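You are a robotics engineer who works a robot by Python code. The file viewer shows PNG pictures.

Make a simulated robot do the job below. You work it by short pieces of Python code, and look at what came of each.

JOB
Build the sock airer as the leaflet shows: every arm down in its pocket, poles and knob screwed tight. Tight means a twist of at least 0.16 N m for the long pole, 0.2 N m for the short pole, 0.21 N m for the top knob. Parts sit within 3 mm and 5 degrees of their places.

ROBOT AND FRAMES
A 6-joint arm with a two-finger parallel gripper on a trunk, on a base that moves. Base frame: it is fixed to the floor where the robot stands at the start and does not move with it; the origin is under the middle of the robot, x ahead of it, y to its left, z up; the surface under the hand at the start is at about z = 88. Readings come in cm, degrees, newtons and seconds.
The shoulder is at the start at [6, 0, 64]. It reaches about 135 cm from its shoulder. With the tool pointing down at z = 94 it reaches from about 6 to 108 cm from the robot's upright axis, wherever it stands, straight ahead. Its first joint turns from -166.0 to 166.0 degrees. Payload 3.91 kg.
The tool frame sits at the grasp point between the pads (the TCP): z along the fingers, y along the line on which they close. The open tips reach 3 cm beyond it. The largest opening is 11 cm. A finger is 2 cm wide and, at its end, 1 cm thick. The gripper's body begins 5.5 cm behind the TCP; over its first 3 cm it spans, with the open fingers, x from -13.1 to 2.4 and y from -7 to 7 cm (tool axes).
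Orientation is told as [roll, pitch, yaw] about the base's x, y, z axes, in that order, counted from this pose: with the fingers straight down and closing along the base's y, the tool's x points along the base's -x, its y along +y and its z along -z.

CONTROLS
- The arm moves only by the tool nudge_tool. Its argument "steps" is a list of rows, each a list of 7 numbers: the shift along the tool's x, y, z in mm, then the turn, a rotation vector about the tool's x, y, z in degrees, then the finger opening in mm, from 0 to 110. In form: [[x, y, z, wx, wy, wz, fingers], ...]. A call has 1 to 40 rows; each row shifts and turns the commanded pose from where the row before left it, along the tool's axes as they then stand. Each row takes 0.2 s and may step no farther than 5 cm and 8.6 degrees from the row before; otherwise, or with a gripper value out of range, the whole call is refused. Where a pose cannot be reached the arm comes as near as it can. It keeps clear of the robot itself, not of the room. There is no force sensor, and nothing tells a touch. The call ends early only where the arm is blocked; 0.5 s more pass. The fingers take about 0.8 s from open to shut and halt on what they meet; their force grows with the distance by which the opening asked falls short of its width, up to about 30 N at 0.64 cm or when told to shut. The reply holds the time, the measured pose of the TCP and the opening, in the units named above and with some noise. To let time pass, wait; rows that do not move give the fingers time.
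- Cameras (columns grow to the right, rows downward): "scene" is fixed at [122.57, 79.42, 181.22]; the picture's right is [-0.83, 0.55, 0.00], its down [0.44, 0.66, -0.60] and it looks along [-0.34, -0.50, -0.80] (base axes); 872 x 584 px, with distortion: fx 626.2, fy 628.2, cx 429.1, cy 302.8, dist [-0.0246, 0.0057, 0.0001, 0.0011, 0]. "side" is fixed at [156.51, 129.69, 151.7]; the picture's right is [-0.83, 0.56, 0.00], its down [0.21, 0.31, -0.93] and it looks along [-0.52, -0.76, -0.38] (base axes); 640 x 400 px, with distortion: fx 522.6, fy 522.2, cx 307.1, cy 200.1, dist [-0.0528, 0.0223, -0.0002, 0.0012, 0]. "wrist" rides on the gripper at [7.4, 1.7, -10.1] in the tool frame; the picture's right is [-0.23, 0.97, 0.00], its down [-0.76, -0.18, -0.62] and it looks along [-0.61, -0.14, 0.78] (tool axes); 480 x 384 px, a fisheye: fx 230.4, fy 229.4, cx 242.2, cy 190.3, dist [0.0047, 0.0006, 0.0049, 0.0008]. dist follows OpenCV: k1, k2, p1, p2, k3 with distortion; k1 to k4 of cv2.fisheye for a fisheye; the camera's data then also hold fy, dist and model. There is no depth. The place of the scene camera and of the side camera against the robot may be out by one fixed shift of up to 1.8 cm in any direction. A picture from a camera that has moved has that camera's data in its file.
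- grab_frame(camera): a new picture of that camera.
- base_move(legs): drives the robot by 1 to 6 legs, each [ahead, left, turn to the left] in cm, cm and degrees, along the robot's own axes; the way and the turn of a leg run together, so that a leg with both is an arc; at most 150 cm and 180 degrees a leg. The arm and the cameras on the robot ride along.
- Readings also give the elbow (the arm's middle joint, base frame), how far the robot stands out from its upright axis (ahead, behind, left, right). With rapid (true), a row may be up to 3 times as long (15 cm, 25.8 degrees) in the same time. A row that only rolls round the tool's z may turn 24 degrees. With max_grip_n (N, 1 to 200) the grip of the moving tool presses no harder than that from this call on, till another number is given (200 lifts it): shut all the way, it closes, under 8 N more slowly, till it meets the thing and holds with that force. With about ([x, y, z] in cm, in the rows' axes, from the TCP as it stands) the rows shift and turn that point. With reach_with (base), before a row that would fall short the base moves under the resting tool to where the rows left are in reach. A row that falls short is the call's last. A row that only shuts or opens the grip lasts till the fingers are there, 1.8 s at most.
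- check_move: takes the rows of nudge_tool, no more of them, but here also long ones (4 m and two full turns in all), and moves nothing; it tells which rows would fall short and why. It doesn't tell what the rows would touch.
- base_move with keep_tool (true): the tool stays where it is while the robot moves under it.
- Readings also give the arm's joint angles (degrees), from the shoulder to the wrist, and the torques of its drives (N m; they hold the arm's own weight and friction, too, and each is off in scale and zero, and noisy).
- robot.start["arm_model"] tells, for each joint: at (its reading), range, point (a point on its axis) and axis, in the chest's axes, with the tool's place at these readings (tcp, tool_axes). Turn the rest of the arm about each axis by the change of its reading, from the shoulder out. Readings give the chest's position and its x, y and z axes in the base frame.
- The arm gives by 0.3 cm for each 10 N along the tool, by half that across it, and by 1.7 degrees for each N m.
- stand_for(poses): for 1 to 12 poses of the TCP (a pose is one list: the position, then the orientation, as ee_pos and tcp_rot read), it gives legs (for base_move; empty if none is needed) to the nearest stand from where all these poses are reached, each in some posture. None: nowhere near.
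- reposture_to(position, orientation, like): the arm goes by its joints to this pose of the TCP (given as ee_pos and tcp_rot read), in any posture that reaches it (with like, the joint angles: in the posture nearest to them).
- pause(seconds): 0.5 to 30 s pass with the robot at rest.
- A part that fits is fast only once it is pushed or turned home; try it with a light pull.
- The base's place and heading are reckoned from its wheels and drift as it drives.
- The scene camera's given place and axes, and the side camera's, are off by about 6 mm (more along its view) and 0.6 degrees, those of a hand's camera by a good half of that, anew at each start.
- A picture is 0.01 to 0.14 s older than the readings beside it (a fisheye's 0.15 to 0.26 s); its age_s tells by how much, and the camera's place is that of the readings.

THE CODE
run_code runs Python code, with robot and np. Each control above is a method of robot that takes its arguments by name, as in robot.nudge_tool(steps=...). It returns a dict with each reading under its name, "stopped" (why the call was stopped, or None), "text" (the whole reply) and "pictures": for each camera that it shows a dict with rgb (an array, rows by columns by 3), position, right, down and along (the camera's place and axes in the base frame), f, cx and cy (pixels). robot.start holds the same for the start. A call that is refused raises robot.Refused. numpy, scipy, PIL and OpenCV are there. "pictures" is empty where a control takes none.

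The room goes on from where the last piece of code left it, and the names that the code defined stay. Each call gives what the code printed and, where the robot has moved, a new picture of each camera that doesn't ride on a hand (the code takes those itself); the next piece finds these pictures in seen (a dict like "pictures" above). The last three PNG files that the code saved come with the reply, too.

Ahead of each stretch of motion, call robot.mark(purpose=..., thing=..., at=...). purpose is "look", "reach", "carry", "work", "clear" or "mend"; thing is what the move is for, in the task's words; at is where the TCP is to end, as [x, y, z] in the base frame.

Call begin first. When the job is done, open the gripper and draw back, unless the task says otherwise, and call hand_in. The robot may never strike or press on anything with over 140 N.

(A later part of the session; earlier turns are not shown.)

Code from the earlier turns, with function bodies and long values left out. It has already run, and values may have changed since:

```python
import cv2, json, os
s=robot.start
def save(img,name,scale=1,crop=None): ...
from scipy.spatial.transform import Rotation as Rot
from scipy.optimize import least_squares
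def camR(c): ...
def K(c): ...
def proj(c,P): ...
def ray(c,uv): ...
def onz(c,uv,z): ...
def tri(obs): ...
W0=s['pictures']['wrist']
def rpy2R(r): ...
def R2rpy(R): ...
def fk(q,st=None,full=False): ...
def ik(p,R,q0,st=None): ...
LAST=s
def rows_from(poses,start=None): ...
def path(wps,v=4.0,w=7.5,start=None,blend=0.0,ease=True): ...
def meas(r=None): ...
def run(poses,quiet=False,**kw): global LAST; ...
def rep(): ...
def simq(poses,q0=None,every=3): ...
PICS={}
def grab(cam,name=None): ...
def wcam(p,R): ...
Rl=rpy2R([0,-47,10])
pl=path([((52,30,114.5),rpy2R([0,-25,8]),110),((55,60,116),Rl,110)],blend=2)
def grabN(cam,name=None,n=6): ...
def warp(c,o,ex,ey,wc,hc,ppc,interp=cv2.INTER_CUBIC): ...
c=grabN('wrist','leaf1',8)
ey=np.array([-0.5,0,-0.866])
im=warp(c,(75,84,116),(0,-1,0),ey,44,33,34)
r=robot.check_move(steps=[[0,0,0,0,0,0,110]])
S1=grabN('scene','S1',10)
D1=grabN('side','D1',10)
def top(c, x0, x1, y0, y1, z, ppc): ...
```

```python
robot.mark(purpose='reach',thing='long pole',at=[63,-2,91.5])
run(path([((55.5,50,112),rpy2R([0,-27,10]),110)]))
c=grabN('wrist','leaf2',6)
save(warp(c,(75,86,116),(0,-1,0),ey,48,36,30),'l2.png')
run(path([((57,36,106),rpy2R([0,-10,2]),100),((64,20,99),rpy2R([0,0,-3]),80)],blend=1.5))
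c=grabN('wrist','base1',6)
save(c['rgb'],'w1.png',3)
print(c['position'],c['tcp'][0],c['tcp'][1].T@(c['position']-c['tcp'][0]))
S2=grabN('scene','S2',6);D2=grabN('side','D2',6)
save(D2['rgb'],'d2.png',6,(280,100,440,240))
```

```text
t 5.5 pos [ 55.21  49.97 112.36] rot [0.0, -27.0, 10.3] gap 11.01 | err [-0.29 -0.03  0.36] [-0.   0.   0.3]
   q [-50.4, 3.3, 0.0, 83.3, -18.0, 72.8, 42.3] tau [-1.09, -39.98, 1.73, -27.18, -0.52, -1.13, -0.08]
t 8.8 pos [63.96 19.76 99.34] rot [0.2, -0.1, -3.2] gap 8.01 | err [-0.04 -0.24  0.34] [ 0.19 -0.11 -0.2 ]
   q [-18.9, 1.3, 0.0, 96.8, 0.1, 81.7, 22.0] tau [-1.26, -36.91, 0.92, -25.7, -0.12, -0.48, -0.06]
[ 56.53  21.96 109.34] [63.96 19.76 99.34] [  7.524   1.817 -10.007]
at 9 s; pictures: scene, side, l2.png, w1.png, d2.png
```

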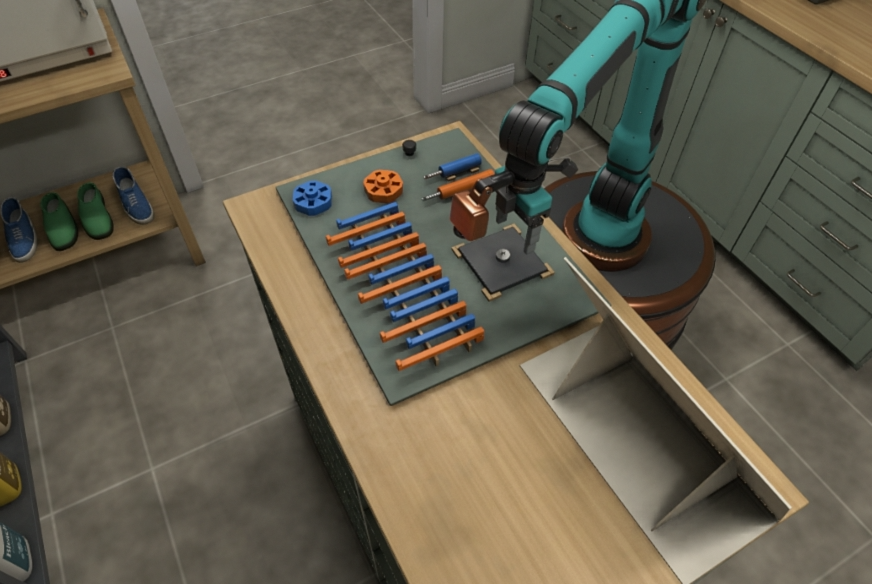

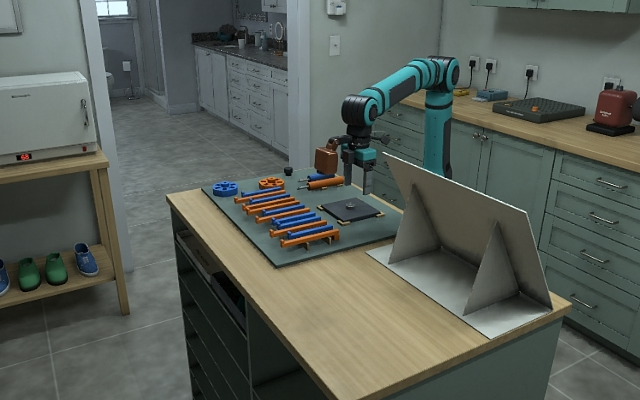

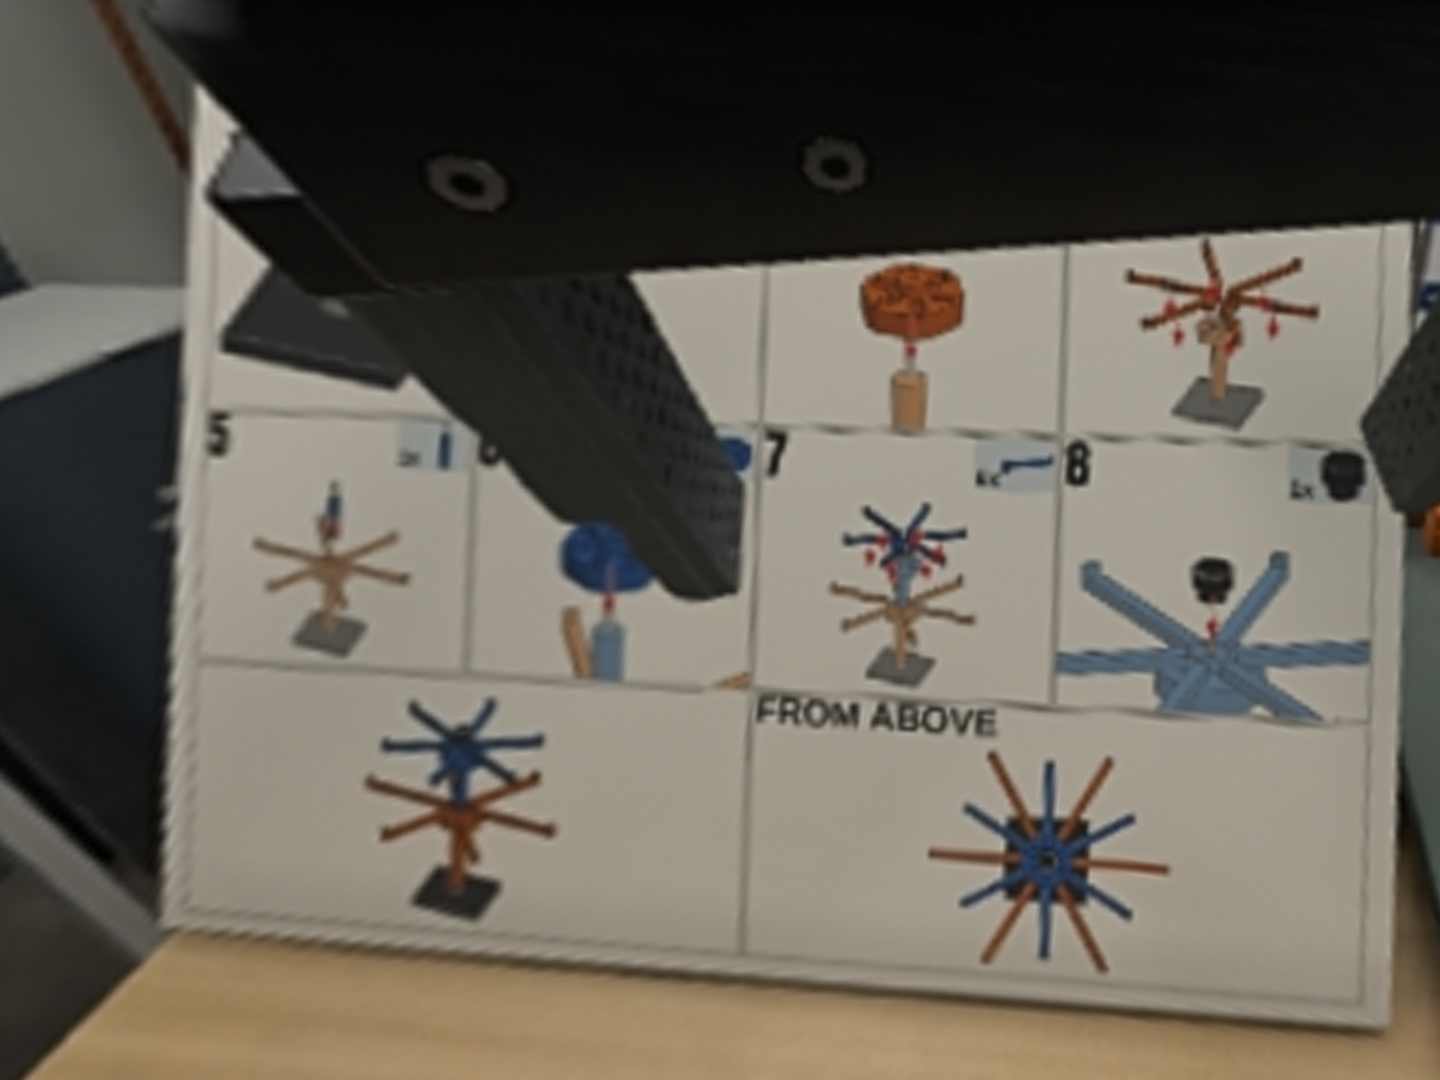

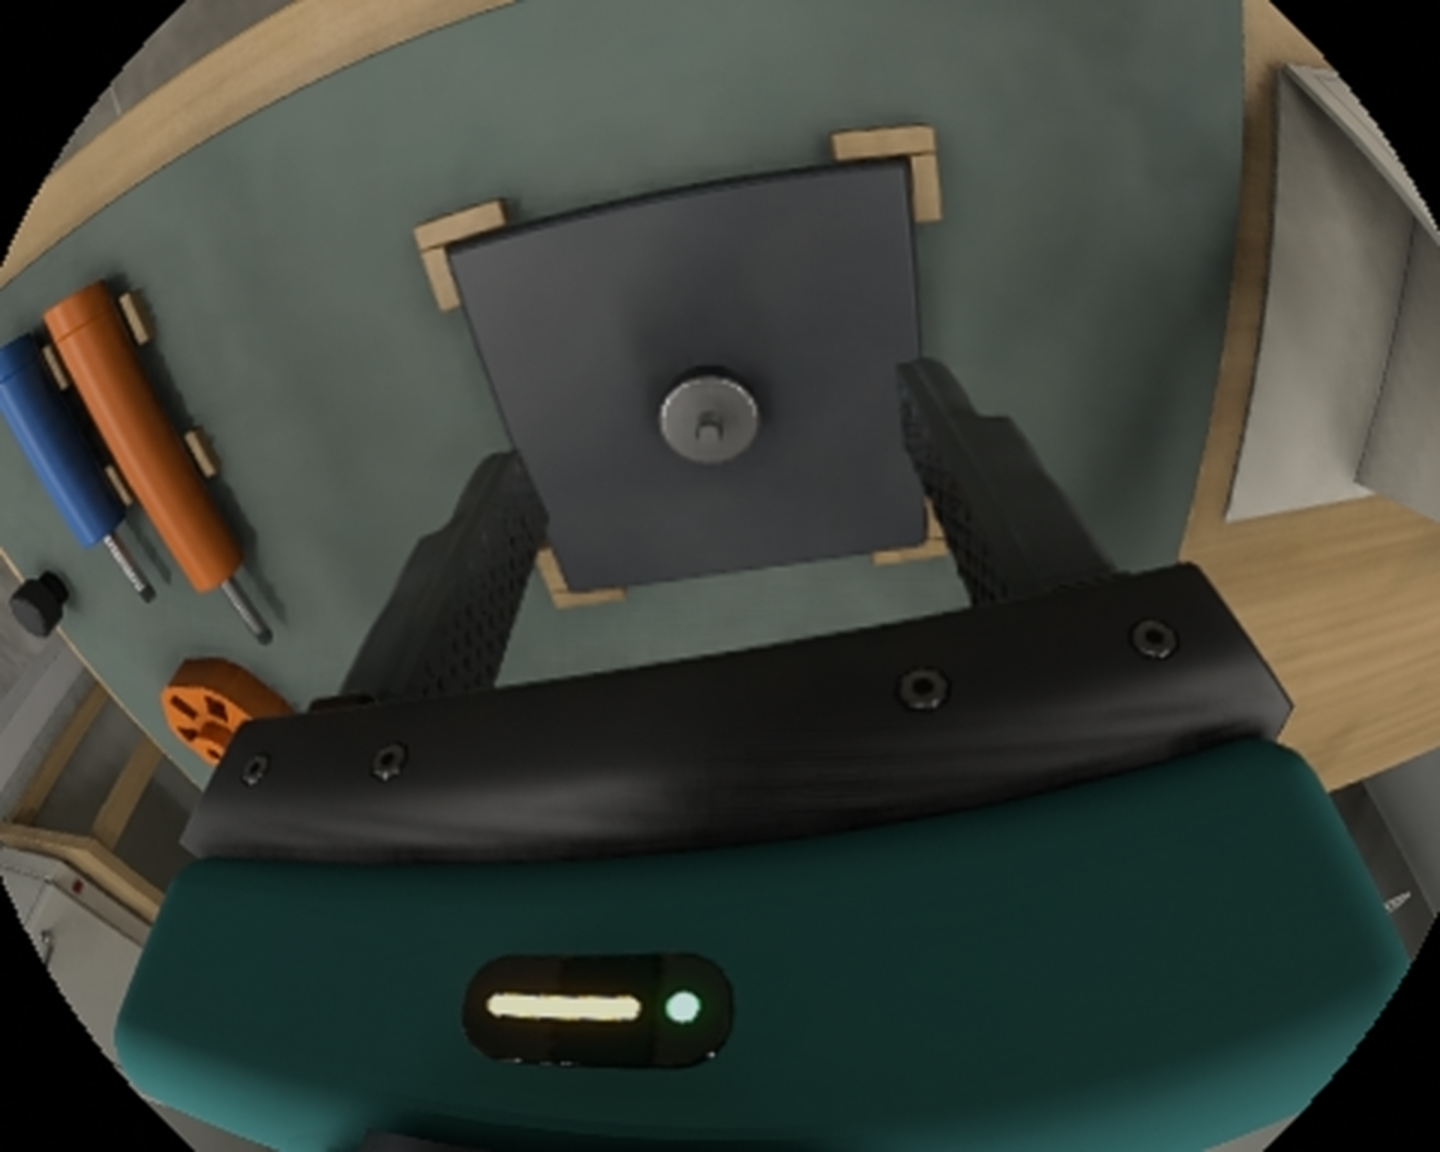

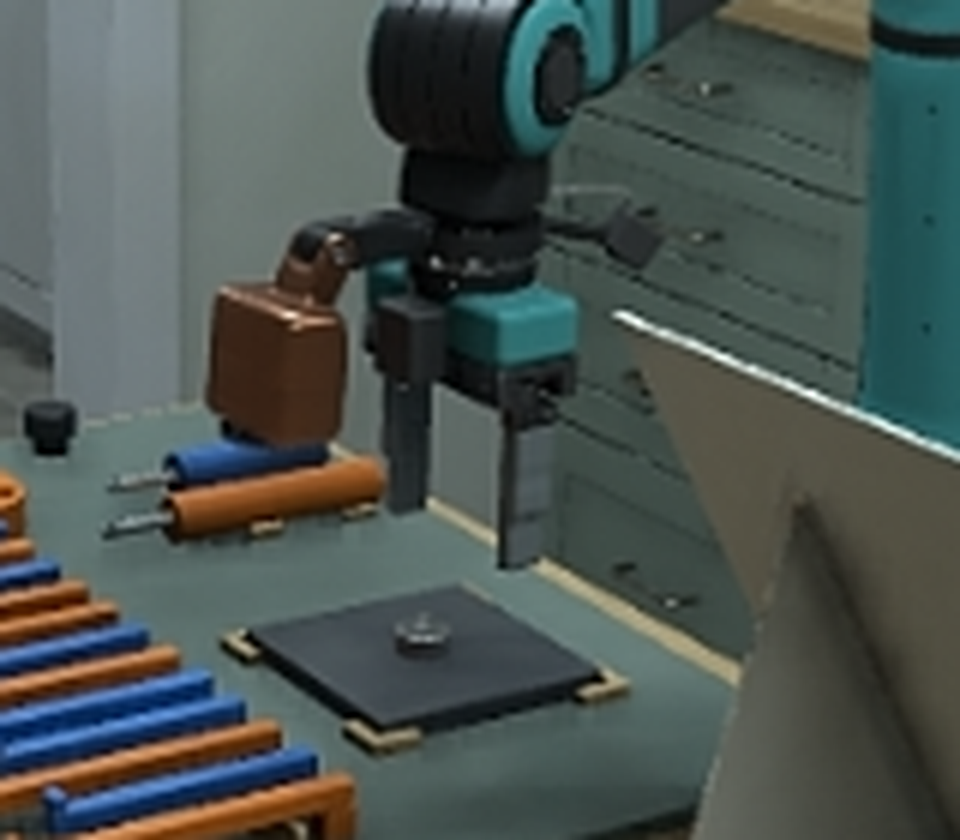

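```python
for i in range(3):
    r=robot.pause(seconds=0.5);LAST=r
    c=grab('wrist')
    print(r['ee_pos'],r['tcp_rot'],r['joint angles'],r['joint torques'],r['chest position'],c['position'],c['along'].tolist(),c['right'].tolist(),fk(r['joint angles'])[0])
for n in ['leaf1','leaf2','base1']:
    c=PICS[n];p,R=c['tcp'];print(n,R.T@(c['position']-p),(R.T@camR(c).T).T.round(4).tolist())
print((rpy2R(s['tcp_rot']).T@camR(W0).T).T.round(4).tolist())
```

```text
[63.92, 19.79, 99.32] [0.2, -0.1, -3.2] [-18.9, 1.3, 0.0, 96.8, 0.1, 81.6, 22.0] [-1.53, -36.63, 1.24, -26.06, -0.02, -0.37, -0.17] [6.23, 0.08, 63.87] [ 56.49  21.99 109.32] [0.5993, -0.1711, -0.782] [0.2788, 0.9604, 0.0035] [63.694 19.848 99.426]
[63.93, 19.79, 99.32] [0.2, -0.1, -3.2] [-18.9, 1.3, 0.0, 96.8, 0.1, 81.6, 22.0] [-1.18, -36.47, 1.0, -25.9, 0.07, -0.35, -0.08] [6.23, 0.08, 63.87] [ 56.5   21.99 109.32] [0.5993, -0.1711, -0.7821] [0.2787, 0.9604, 0.0035] [63.694 19.848 99.426]
[63.93, 19.79, 99.32] [0.2, -0.1, -3.2] [-18.9, 1.3, 0.0, 96.8, 0.1, 81.6, 22.0] [-0.41, -36.09, 1.46, -26.04, -0.19, -0.4, -0.14] [6.23, 0.08, 63.87] [ 56.49  21.99 109.32] [0.5993, -0.1711, -0.7821] [0.2788, 0.9604, 0.0035] [63.694 19.848 99.426]
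leaf1 [  7.583   1.778 -10.158] [[-0.2275, 0.9738, 0.0], [-0.7608, -0.1777, -0.6242], [-0.6078, -0.1419, 0.7813]]
leaf2 [  7.514   1.79  -10.147] [[-0.2267, 0.974, 0.0022], [-0.7621, -0.1761, -0.6231], [-0.6065, -0.1429, 0.7821]]
base1 [  7.524   1.817 -10.007] [[-0.2249, 0.9744, 0.0003], [-0.7627, -0.1758, -0.6225], [-0.6065, -0.1402, 0.7827]]
[[-0.226, 0.9741, -0.0007], [-0.762, -0.1772, -0.6229], [-0.607, -0.1402, 0.7823]]
at 10 s; pictures: scene, side
```

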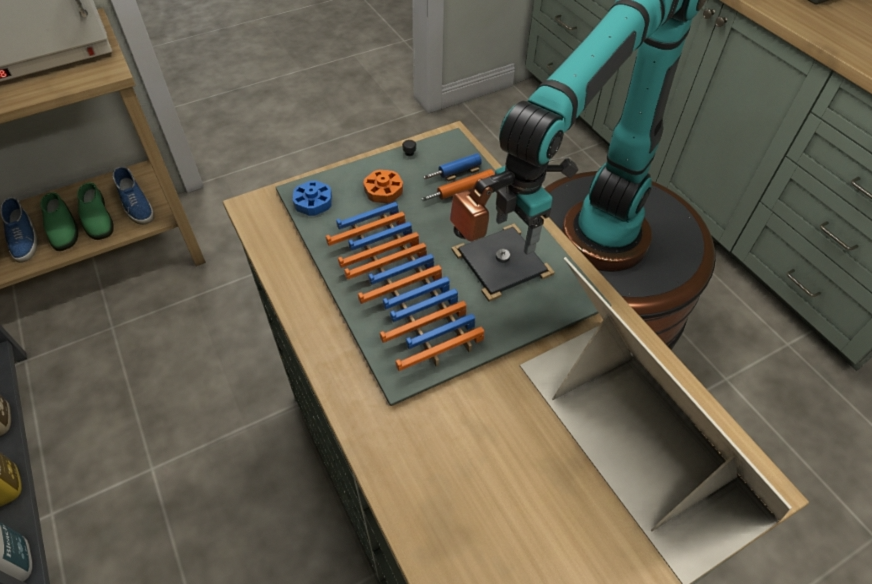

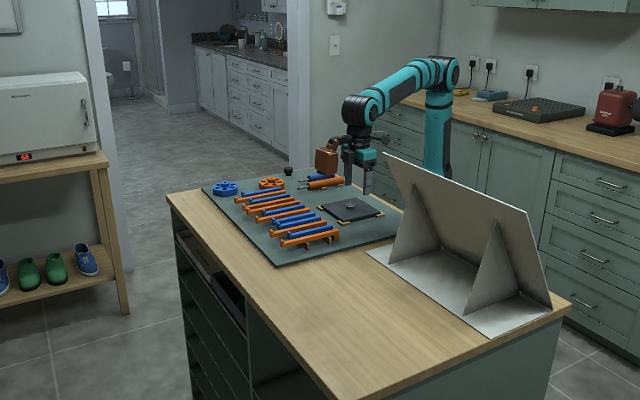

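```python
from PIL import ImageDraw
def view(c,crop,scale,lines=(),pts=(),grid=0,gain=1.0,gamma=1.0,pts2=()):
    x0,y0,x1,y1=[int(v) for v in crop]
    H,W=c['rgb'].shape[:2]
    M=np.array([[scale,0,(-x0+.5)*scale-.5],[0,scale,(-y0+.5)*scale-.5]],float)
    img=c['rgb'].astype(np.float32)
    if gain!=1 or gamma!=1: img=255*np.clip(img*gain/255,0,1)**gamma
    im=cv2.warpAffine(img,M,(int((x1-x0)*scale),int((y1-y0)*scale)),flags=cv2.INTER_CUBIC)
    im=np.ascontiguousarray(np.clip(im,0,255).astype(np.uint8))
    T=lambda uv:(np.asarray(uv)-[x0,y0]+.5)*scale-.5
    if grid:
        for x in range((x0//grid+1)*grid,x1,grid):
            X=int(T((x,0))[0]);cv2.line(im,(X,0),(X,8),(255,255,0),1);cv2.putText(im,str(x),(X-12,20),0,.4,(255,255,0),1)
            for y in range((y0//grid+1)*grid,y1,grid):
                cv2.circle(im,(X,int(T((0,y))[1])),1,(255,255,0),-1)
        for y in range((y0//grid+1)*grid,y1,grid):
            Y=int(T((0,y))[1]);cv2.line(im,(0,Y),(8,Y),(255,255,0),1);cv2.putText(im,str(y),(10,Y+4),0,.4,(255,255,0),1)
    for L in lines:
        col=(0,255,0)
        if isinstance(L,tuple): L,col=L
        uv=T(proj(c,L));cv2.polylines(im,[np.round(uv*16).astype(np.int32)],False,col,1,cv2.LINE_AA,4)
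    for P in pts:
        uv=T(proj(c,P)[0]);cv2.drawMarker(im,(int(round(uv[0])),int(round(uv[1]))),(255,0,255),cv2.MARKER_CROSS,9,1)
    for q in pts2:
        uv=T(q);cv2.circle(im,(int(round(uv[0])),int(round(uv[1]))),1,(255,0,255),-1)
    return im
def seg(a,b,n=12): return np.linspace(np.array(a,float),np.array(b,float),n)
def boxl(lo,hi,p=np.zeros(3),R=np.eye(3)):
    out=[]
    import itertools
    V=np.array(list(itertools.product(*zip(lo,hi))),float)
    for i in range(8):
        for j in range(i+1,8):
            if bin(i^j).count('1')==1: out.append(seg(V[i],V[j])@R.T+p)
    return out
def hcat(ims):
    H=max(i.shape[0] for i in ims)
    return np.concatenate([np.pad(i,((0,H-i.shape[0]),(0,4),(0,0))) for i in ims],1)
def vcat(ims):
    W=max(i.shape[1] for i in ims)
    return np.concatenate([np.pad(i,((0,4),(0,W-i.shape[1]),(0,0))) for i in ims],0)
p,R=meas()
L=boxl((-1,4,-5.5),(1,5,3),p,R)+boxl((-1,-5,-5.5),(1,-4,3),p,R)+[(l,(255,0,0)) for l in boxl((-13.1,-3,-12),(-9,3,-5.5),p,R)]
save(hcat([view(S2,(430,140,590,280),5,L,grid=20),view(D2,(300,115,400,215),7,L,grid=20)]),'a.png')
save(view(S1,(410,140,570,310),7,grid=10),'b.png')
save(view(D1,(280,160,400,235),10,grid=10),'c.png')
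```

```text
at 10 s; pictures: a.png, b.png, c.png
```

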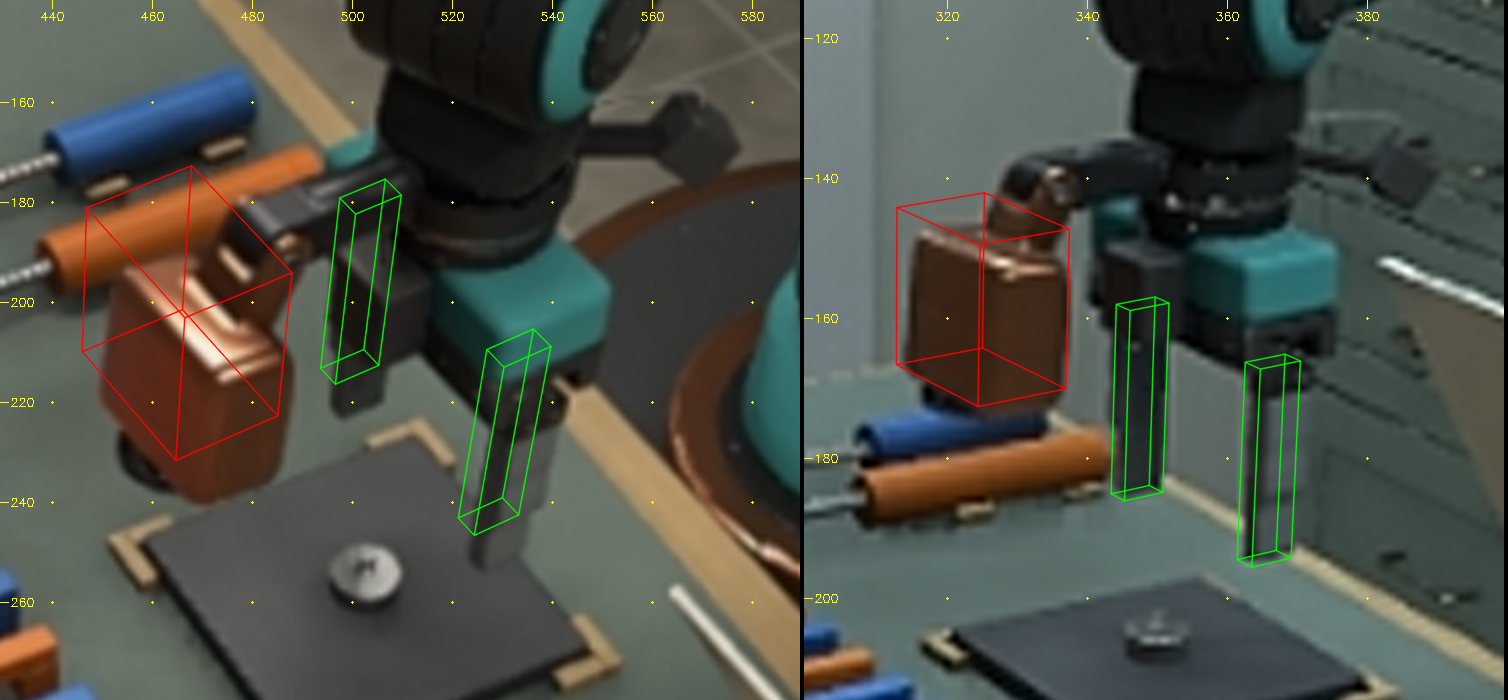

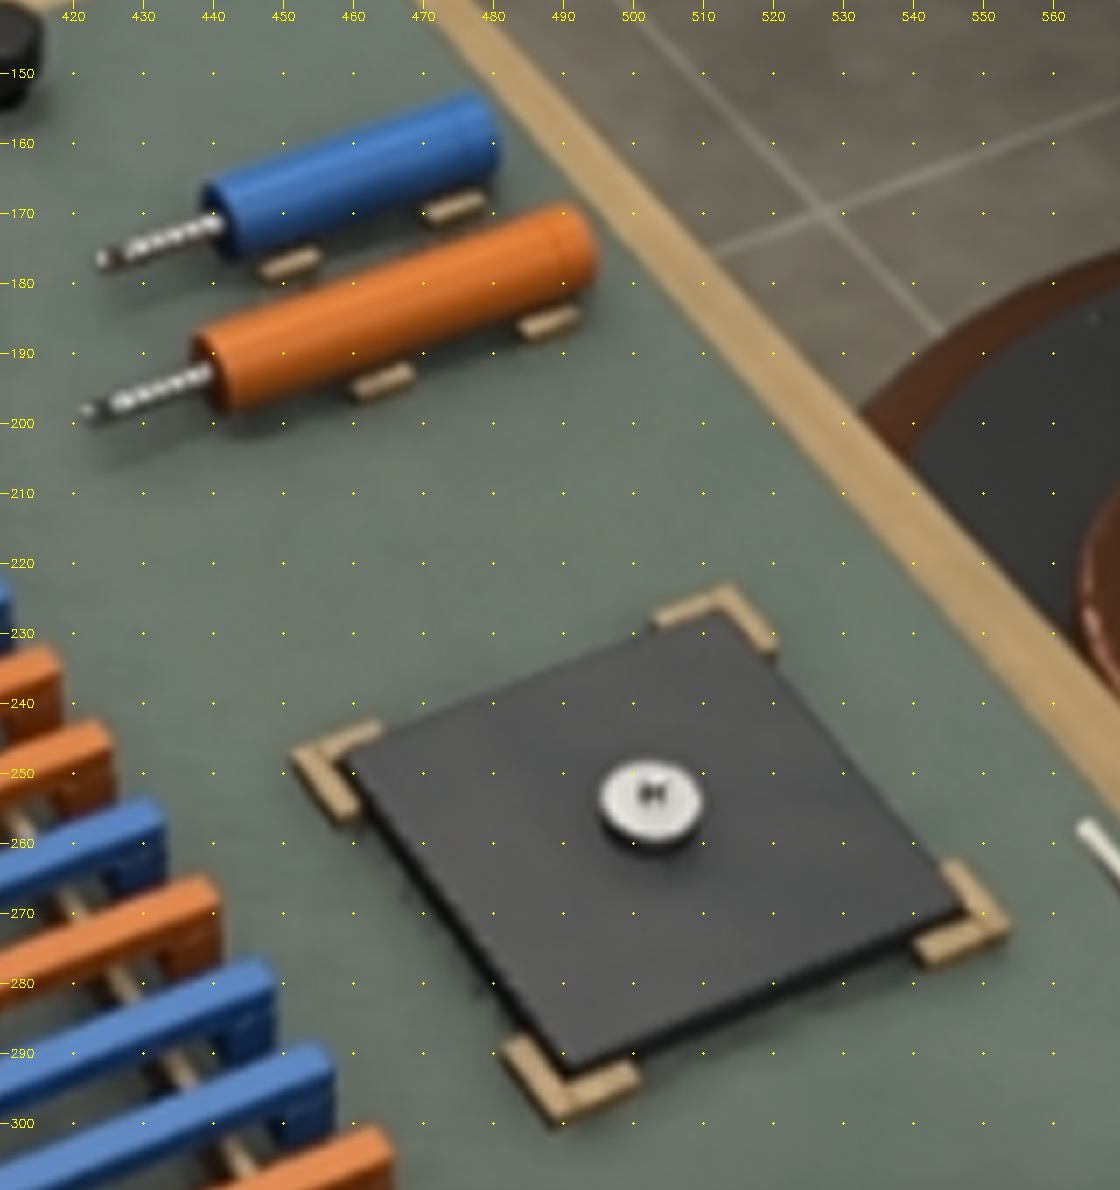

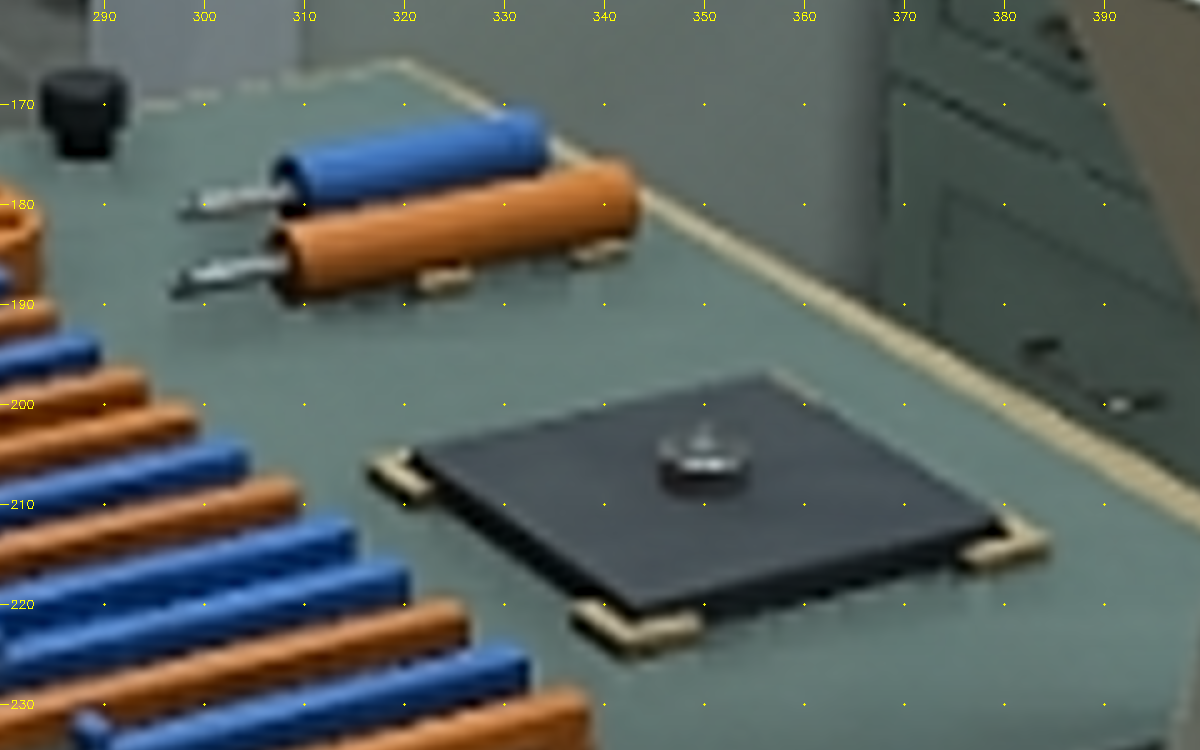

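```python
B1=PICS['base1'];L1=PICS['leaf1'];L2=PICS['leaf2']
W0=dict(W0);W0['tcp']=meas(s);W0['gap']=11.01;PICS['W0']=W0
def fingerlines(c,gap=None,cc=None):
    gap=c['gap'] if gap is None else gap
    p,R=toolpose(c);h=gap/2
    return boxl((-1,h,-5.5),(1,h+1,3),p,R)+boxl((-1,-h-1,-5.5),(1,-h,3),p,R)
# nominal mount
RWn=np.mean([PICS[n]['tcp'][1].T@camR(PICS[n]).T for n in ['W0','leaf1','leaf2','base1']],0);U,_,Vt=np.linalg.svd(RWn);RWn=U@Vt
pWn=np.array([7.44,1.74,-10.1])
def toolpose(c):
    c=c.get('raw',c)
    R=camR(c).T@RWn.T;U,_,Vt=np.linalg.svd(R);R=U@Vt
    return c['position']-R@pWn,R
ims=[]
for c in (L1,B1):
    L=fingerlines(c)
    if c is L1: ims+=[view(c,(100,140,180,220),7,L,grid=10,gamma=.6),view(c,(305,100,385,180),7,L,grid=10,gamma=.6)]
    else: ims+=[view(c,(125,135,205,215),7,L,grid=10,gamma=.6),view(c,(280,105,360,185),7,L,grid=10,gamma=.6)]
save(vcat([hcat(ims[:2]),hcat(ims[2:])]),'a.png')
save(L2['rgb'],'b.png',2.5)
```

```text
at 10 s; pictures: a.png, b.png
```

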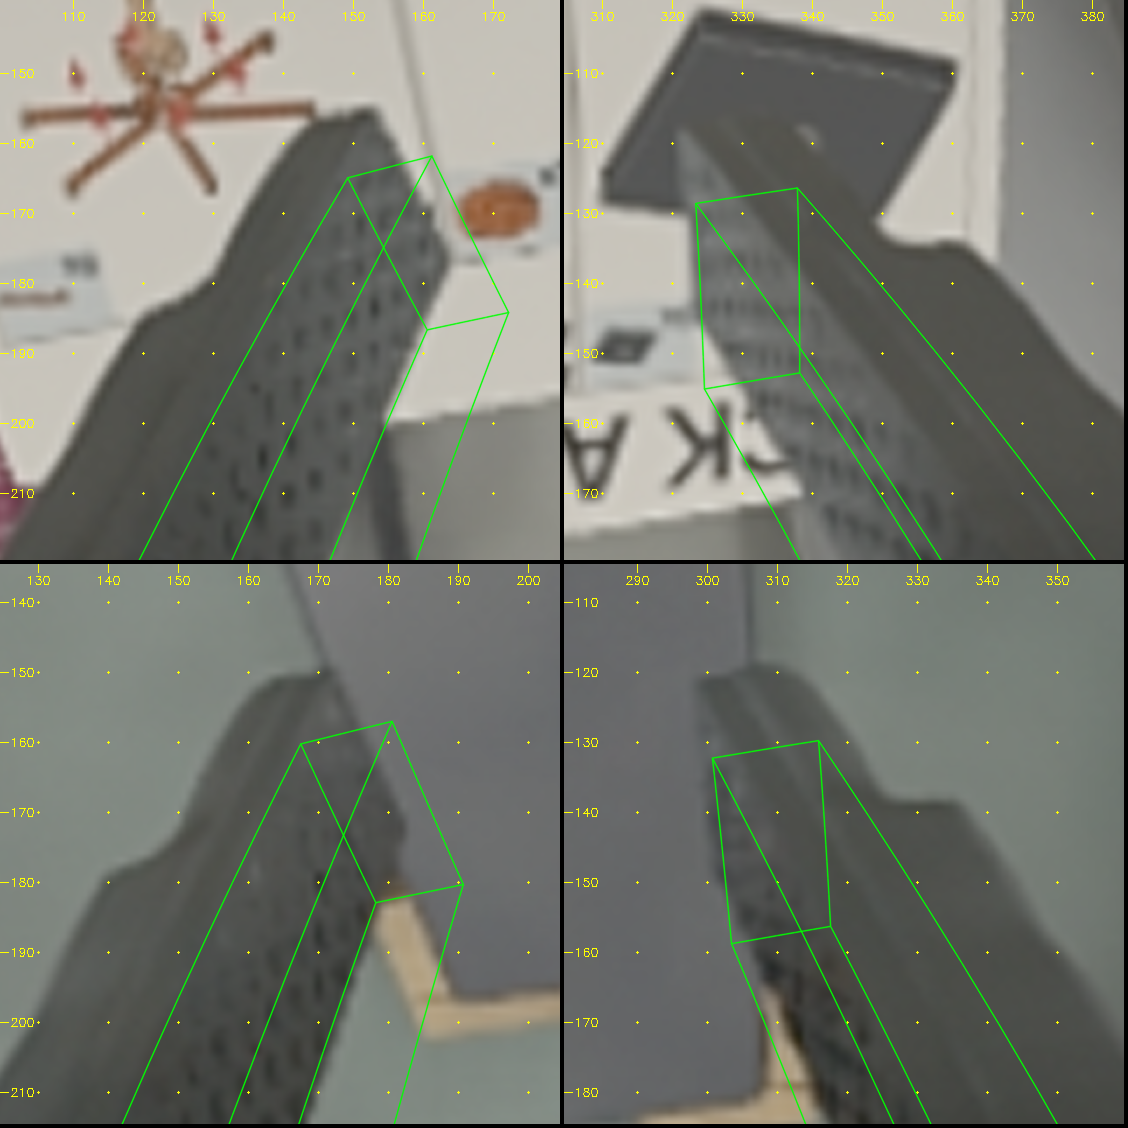

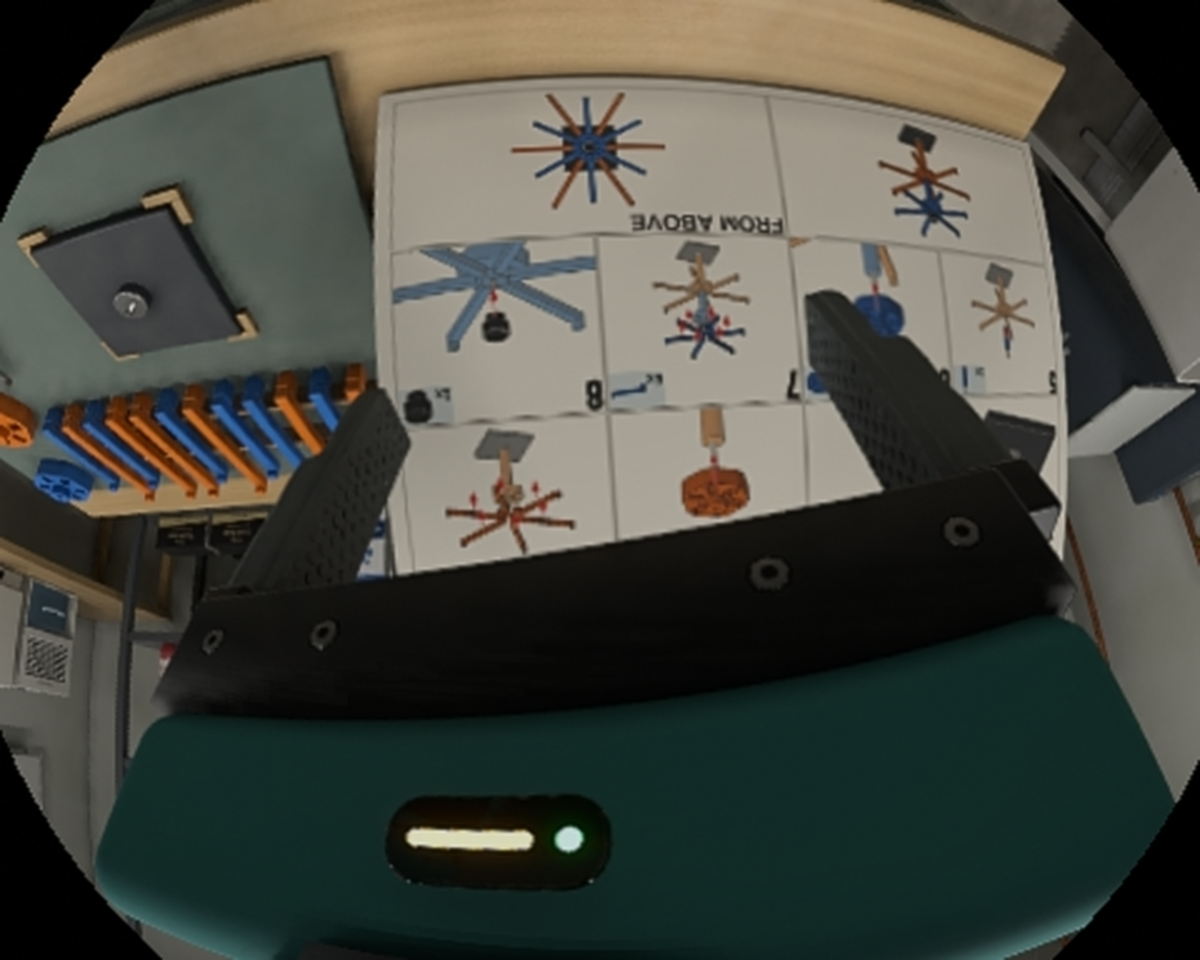

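```python
from scipy.ndimage import map_coordinates, gaussian_filter
PAR={}
for k in ['w','s','d']:
    for i in range(6):PAR[f'{k}{i}']=0.
def six(P,k): return np.array([P.get(f'{k}{i}',0.) for i in range(6)])
def rv(d): return Rot.from_rotvec(np.radians(d)).as_matrix()
def setcam(c,p,M):
    o={k:c[k] for k in ('f','fy','cx','cy','dist','model','rgb')}
    o['position']=p;o['right'],o['down'],o['along']=M[:,0],M[:,1],M[:,2];o['raw']=c
    return o
def tpose(name,P=None):
    P=P or PAR;c=PICS[name]
    if 'tp' not in c:c['tp']=toolpose(c)
    p,R=c['tp'];e=six(P,'v_'+name+'_')
    return p+e[:3],rv(e[3:])@R
def cam(name,P=None,tool=False):
    P=P or PAR;c=PICS[name]
    if c['model']=='fisheye':
        e=six(P,'w');pm=pWn+e[:3];Rm=rv(e[3:])@RWn
        if tool:return setcam(c,pm,Rm)
        p,R=tpose(name,P);return setcam(c,p+R@pm,R@Rm)
    e=six(P,'s' if c['rgb'].shape[0]==584 else 'd')
    return setcam(c,c['position']+e[:3],rv(e[3:])@camR(c).T)
def Rz(a): a=np.radians(a);return np.array([[np.cos(a),-np.sin(a),0],[np.sin(a),np.cos(a),0],[0,0,1]])
def M2W(P,X): return np.atleast_2d(np.array(X,float))@Rz(P['th']).T+np.array([P['bx'],P['by'],0])
PAR.update(th=-6.6,bx=65.,by=19.5,zm=88.4,zb=89.0,hb=7.6,zp=89.6,hp=6.7,zd=90.3,rd=1.45,mx0=-13,mx1=34.5,my0=-39,my1=19,zt=88.)
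def solve(obs,free,prior,P=None,fs=1.0,verbose=True):
    P=P if P is not None else PAR
    x0=np.array([P.get(k,0.) for k in free])
    def f(x,det=False):
        Q=dict(P);Q.update(zip(free,x));res=[];cc={}
        for o in obs:
            key=(o['v'],o.get('tool',False))
            if key not in cc:cc[key]=cam(o['v'],Q,key[1])
            X=o['f'](Q,cc[key]) if o.get('sil') else o['f'](Q)
            uv=proj(cc[key],X)
            if 'n' in o: res.append(((uv[o['idx']]-o['q'])*o['n']).sum(1)*o['w'])
            else: res.append(((uv-o['q'])*o.get('w',1)).ravel())
        if det:return res
        pr=[(Q[k]-m)/sd*0.5 for k,(m,sd) in prior.items() if k in free]
        r=np.concatenate(res);r=np.sign(r)*np.sqrt(2*fs*fs*(np.sqrt(1+(r/fs)**2)-1))
        return np.r_[r,pr]
    r=least_squares(f,x0,diff_step=None,x_scale=1.0,method='lm')
    P.update(zip(free,map(float,r.x)))
    try: sd=np.sqrt(np.diag(np.linalg.inv(r.jac.T@r.jac)))*0.5
    except: sd=np.zeros(len(free))
    if verbose: print(' '.join(f'{k}={P[k]:.3f}({s_:.2f})' for k,s_ in zip(free,sd) if not k.startswith('v_')))
    return f(r.x,True)
def un(q,sc): return (np.array(q,float)+.5)/sc-.5
pts=dict(A=lambda P:M2W(P,(-P['hb'],-P['hb'],P['zb'])),B=lambda P:M2W(P,(-P['hb'],P['hb'],P['zb'])),C=lambda P:M2W(P,(P['hb'],P['hb'],P['zb'])),D=lambda P:M2W(P,(P['hb'],-P['hb'],P['zb'])),
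 O=lambda P:M2W(P,(0,0,P['zd'])),m00=lambda P:M2W(P,(P['mx0'],P['my0'],P['zm'])),m01=lambda P:M2W(P,(P['mx0'],P['my1'],P['zm'])),m10=lambda P:M2W(P,(P['mx1'],P['my0'],P['zm'])),m11=lambda P:M2W(P,(P['mx1'],P['my1'],P['zm'])))
PO=[]
def addp(v,d,sc=1):
    for k,q in d.items():PO.append(dict(v=v,f=pts[k],q=un(q,sc)[None],name=k))
addp('S1',dict(A=(513.5,223.5),B=(553.8,271.3),C=(488.6,298.8),D=(451.2,246.7),O=(502.6,254),m11=(390.5,403),m10=(276.5,186),m01=(598,312.5)))
addp('D1',dict(B=(384.3,213),C=(342.2,223.3),D=(316.3,205.8),O=(349.9,204.2),m11=(276,266.5),m10=(201.5,188)))
addp('base1',dict(A=(415,230),B=(933,126),D=(557,608),O=(709,419)),3)
addp('W0',dict(A=(582,127),B=(774,133),D=(589,315),O=(689,231),m00=(133,153),m01=(881,80)),2)
addp('leaf2',dict(A=(18,240),B=(178,184),C=(259,331),D=(115,359),O=(131,303),m01=(328,59)),2.5)
PAR.update(fw=1.,fz=3.,fg=0.)
def ft(sx,sy,g): return lambda P:np.array([[sx*P['fw'],sy*(g/2+P['fg']),P['fz']]])
for v,g,d in [('leaf1',11.01,{(1,-1):(153,155.2),(-1,-1):(163.8,176.8),(1,1):(320.5,117.3),(-1,1):(322.8,143.5)}),('base1',8.01,{(1,-1):(172,149.6),(-1,-1):(182.6,172.6),(1,1):(298,120.8)})]:
    for (sx,sy),q in d.items():PO.append(dict(v=v,tool=True,f=ft(sx,sy,g),q=np.array([q]),name='f'))
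PRI={}
for i in range(6):
    PRI[f'w{i}']=(0,.4);PRI[f's{i}']=(0,1.2 if i<3 else .6);PRI[f'd{i}']=(0,1.2 if i<3 else .6)
def vfree(names):
    o=[]
    for n in names:
        for i in range(6):PRI[f'v_{n}_{i}']=(0,.06 if i<3 else .06);o.append(f'v_{n}_{i}')
    return o
PRI.update(fw=(1,.05),fz=(3,.05),fg=(0,.03))
free=[f'{k}{i}' for k in 'wsd' for i in range(6)]+'th bx by zm zb hb zd mx0 mx1 my0 my1 fw fz fg'.split()+vfree(['W0','leaf2','base1'])
res=solve(PO,free,PRI)
for o,r in zip(PO,res):print(o['v'],o['name'],r.round(1),end='; ')
for n in ['W0','leaf2','base1']:print(six(PAR,'v_'+n+'_'))
```

```text
w0=-0.825(0.07) w1=0.153(0.04) w2=0.390(0.09) w3=-0.208(0.14) w4=-0.557(0.21) w5=0.256(0.11) s0=1.018(0.54) s1=-0.694(0.40) s2=1.545(0.70) s3=0.450(0.27) s4=0.731(0.26) s5=0.283(0.17) d0=-0.207(0.69) d1=-0.342(0.53) d2=0.161(0.69) d3=0.071(0.20) d4=-0.305(0.27) d5=-0.084(0.20) th=-6.450(0.13) bx=65.634(0.09) by=19.290(0.06) zm=88.586(0.18) zb=89.869(0.12) hb=7.275(0.03) zd=91.385(0.13) mx0=-12.616(0.07) mx1=32.647(0.15) my0=-41.143(0.21) my1=18.354(0.09) fw=0.944(0.02) fz=3.021(0.05) fg=0.003(0.03)
S1 A [0.  0.2]; S1 B [-0.9  1. ]; S1 C [-0.4 -0.2]; S1 D [0.3 0.1]; S1 O [-0.3  0.2]; S1 m11 [-0.2  0.2]; S1 m10 [ 0.2 -0.2]; S1 m01 [ 9.9 -5. ]; D1 B [0.1 0.2]; D1 C [-0.4 -0. ]; D1 D [ 0.2 -0.5]; D1 O [0.1 0.3]; D1 m11 [ 0.1 -0.1]; D1 m10 [-0.1  0.2]; base1 A [-0.8 -0.4]; base1 B [-0.2 -0.1]; base1 D [ 0.5 -0.2]; base1 O [0.4 0.6]; W0 A [ 0.2 -0.2]; W0 B [ 0.4 -0.6]; W0 D [-0.9 -0.4]; W0 O [ 0.3 -0.3]; W0 m00 [0.2 0.4]; W0 m01 [-2.1  0.6]; leaf2 A [ 0.  -0.5]; leaf2 B [-0.9  1.4]; leaf2 C [-0.3  1.4]; leaf2 D [ 1.3 -0.3]; leaf2 O [ 0.3 -0.1]; leaf2 m01 [ 0.5 -0.1]; leaf1 f [-0.5 -0.7]; leaf1 f [-0.1 -0.1]; leaf1 f [0.7 0.3]; leaf1 f [0.1 0.8]; base1 f [ 0.2 -0.5]; base1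 f [ 0.1 -0.3]; base1 f [-0.5  0.7]; [-0.036 -0.027 -0.064 -0.036  0.013  0.011]
[ 0.066  0.018  0.032  0.008 -0.034  0.026]
[-0.032  0.011  0.028  0.     0.013  0.01 ]
at 10 s; pictures: none, as the robot has not moved
```

```python
PO=[o for o in PO if not(o['v']=='S1' and o['name']=='m01')]
solve(PO,free,PRI,verbose=False)
def chan(c,mode):
    c=c.get('raw',c);key='ch_'+mode
    if key not in c:
        I=c['rgb'].astype(np.float32)
        if mode=='rgb':c[key]=I
        elif mode=='or':c[key]=(I[...,0]-I[...,2])[...,None]
        elif mode=='bl':c[key]=(I[...,2]-I[...,0])[...,None]
        elif mode=='y':c[key]=I.mean(2,keepdims=True)
        elif mode=='R':c[key]=I[...,:1]
        elif mode=='B':c[key]=I[...,2:]
    return c[key]
def gripmask(c):
    # pixels hidden by the gripper (wrist pictures)
    raw=c.get('raw',c)
    if raw['model']!='fisheye':return None
    m=np.zeros((384,480),np.uint8)
    cv2.fillPoly(m,[np.array([(0,383),(55,280),(78,236),(110,228),(250,215),(398,181),(435,205),(480,300),(480,383)])],1)
    e=six(PAR,'w');ct=setcam(raw,pWn+e[:3],rv(e[3:])@RWn);h=raw['gap']/2
    for sg in(1,-1):
        for lo,hi in(((-1.1,h-.1,-5.5),(1.1,h+1.1,3.1)),((-1.1,h-.1,-5.5),(1.15,h+1.9,1.0))):
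            X=np.concatenate(boxl(lo,hi))*[1,sg,1]
            cv2.fillConvexPoly(m,cv2.convexHull(np.round(proj(ct,X)).astype(np.int32)),1)
    yy,xx=np.mgrid[:384,:480];m[np.hypot(xx-242,yy-190)>252]=1
    return cv2.dilate(m,np.ones((3,3),np.uint8))
def find(o,rad=3,P=None,thr=6):
    P=P or PAR
    c=cam(o['v'],P,o.get('tool',False))
    X=o['f'](P,c) if o.get('sil') else o['f'](P)
    uv=proj(c,X);t=np.gradient(uv,axis=0);t/=np.linalg.norm(t,axis=1,keepdims=True)+1e-9
    n=np.stack([-t[:,1],t[:,0]],1)
    I=chan(c,o.get('mode','rgb'));ds=np.arange(-rad-1,rad+1.01,.25)
    prof=0
    for a in(-.7,0,.7):
        Q=uv[:,None]+ds[None,:,None]*n[:,None]+a*t[:,None]
        prof=prof+np.stack([map_coordinates(I[...,k],[Q[...,1],Q[...,0]],order=3,mode='nearest',prefilter=False) for k in range(I.shape[2])],-1)/3
    g=(prof[:,4:]-prof[:,:-4]);dd=ds[2:-2]
    sg=o.get('sg',0)
    g=np.linalg.norm(g,axis=2) if not sg else np.maximum(g[...,0]*sg,0)
    loc=np.zeros_like(g,bool);loc[:,1:-1]=(g[:,1:-1]>=g[:,:-2])&(g[:,1:-1]>=g[:,2:])
    sc=np.where(loc,g*np.exp(-(dd/(rad*1.2))**2/2),0)
    k=np.clip(sc.argmax(1),1,len(dd)-2);i=np.arange(len(uv))
    a,b,cc=g[i,k-1],g[i,k],g[i,k+1];off=dd[k]+.25*np.clip(.5*(a-cc)/(a-2*b+cc-1e-9),-1,1)
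    H,W=I.shape[:2]
    ok=(sc[i,k]>0)&(b>o.get('thr',thr))&(uv[:,0]>3)&(uv[:,0]<W-4)&(uv[:,1]>3)&(uv[:,1]<H-4)
    if not o.get('tool') and not o.get('nomask'):
        raw=c['raw']
        if raw['model']=='fisheye':
            if 'gm' not in raw:raw['gm']=gripmask(c)
            ok&=raw['gm'][np.clip(uv[:,1].astype(int),0,H-1),np.clip(uv[:,0].astype(int),0,W-1)]==0
    if 'vis' in o: ok&=o['vis'](X,uv,c)
    o['idx']=np.where(ok)[0];o['q']=(uv+off[:,None]*n)[ok];o['n']=n[ok];o.setdefault('w',.5)
    return o
def fit(E,free,prior,rads=(3,2,1.5),extra=(),P=None,fs=.3,verbose=True):
    for j,rad in enumerate(rads):
        for o in E:find(o,rad,P)
        use=[o for o in E if len(o['idx'])]
        res=solve(use+list(extra),free,prior,P,fs=fs,verbose=verbose and j==len(rads)-1)
    for o,r in zip(use,res):o['res']=r/o['w']
    allr=np.concatenate([o['res'] for o in use])
    if verbose:print('n',len(allr),'mad',np.median(np.abs(allr)).round(2),'rms',allr.std().round(2))
    return use
def show(E,v,crop,scale,tool=None,P=None,**kw):
    P=P or PAR;c=cam(v,P);L=[];q=[]
    for o in E:
        if o['v']!=v:continue
        cc=cam(v,P,o.get('tool',False));X=o['f'](P,cc) if o.get('sil') else o['f'](P)
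        if o.get('tool'):p,R=tpose(v,P);X=X@R.T+p
        L.append(X)
        if 'q' in o:q+=list(o['q'])
    return view(c,crop,scale,L+list(kw.pop('lines',[])),pts2=q if kw.pop('dots',True) else (),**kw)
def cylsil(a,b,r,side,c,t0=.05,t1=.95,n=14):
    a=np.array(a,float);b=np.array(b,float);u=(b-a)/np.linalg.norm(b-a)
    d=c['position']-a;d=d-u*(d@u);D=np.linalg.norm(d);e1=d/D;e2=np.cross(u,e1)
    o=r*(e1*r/D+side*e2*np.sqrt(1-(r/D)**2))
    return seg(a+(b-a)*t0+o,a+(b-a)*t1+o,n)
def arc(cen,ax,r,c,a0,a1,n=16):
    # angle 0 = toward the camera
    cen=np.array(cen,float);u=np.array(ax,float);u=u/np.linalg.norm(u)
    d=c['position']-cen;d=d-u*(d@u);e1=d/np.linalg.norm(d);e2=np.cross(u,e1)
    a=np.radians(np.linspace(a0,a1,n))
    return cen+r*(np.cos(a)[:,None]*e1+np.sin(a)[:,None]*e2)
sc=cam('S1');sd_=cam('D1');w0=cam('W0');b1=cam('base1')
print('long stud tip',tri([(sc,(421.5,198.6)),(w0,un((404,329),2)),(b1,un((267,640),3))]))
print('short stud tip',tri([(sc,(423.5,176.8)),(w0,un((321,300),2)),(b1,un((150,597),3))]))
print('long shoulder',tri([(sc,(439.8,192.8)),(sd_,(308,186))]))
print('long bottom',onz(w0,un([(356,117)],2),91),onz(w0,un([(274,137)],2),91))
print('knob',tri([(sc,(409.3,144.5)),(sd_,(288.1,167.8)),(w0,un((203,313),2))]))
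```

```text
long stud tip (array([69.804, -3.063, 90.157]), [0.5164834337930423, 0.31469662751056043, 0.526239949467566])
short stud tip (array([65.631, -8.691, 90.023]), [0.5400907919372734, 0.4298902339790736, 0.34601710774514105])
long shoulder (array([65.814, -2.201, 90.501]), [0.27962142564415143, 0.15388021695129428])
long bottom [[53.308 -0.816 91.   ]] [[52.583 -6.545 91.   ]]
knob (array([ 63.075, -18.541,  91.452]), [0.8329669633758674, 0.35233677357441173, 0.5957628364972613])
at 10 s; pictures: none, as the robot has not moved
```

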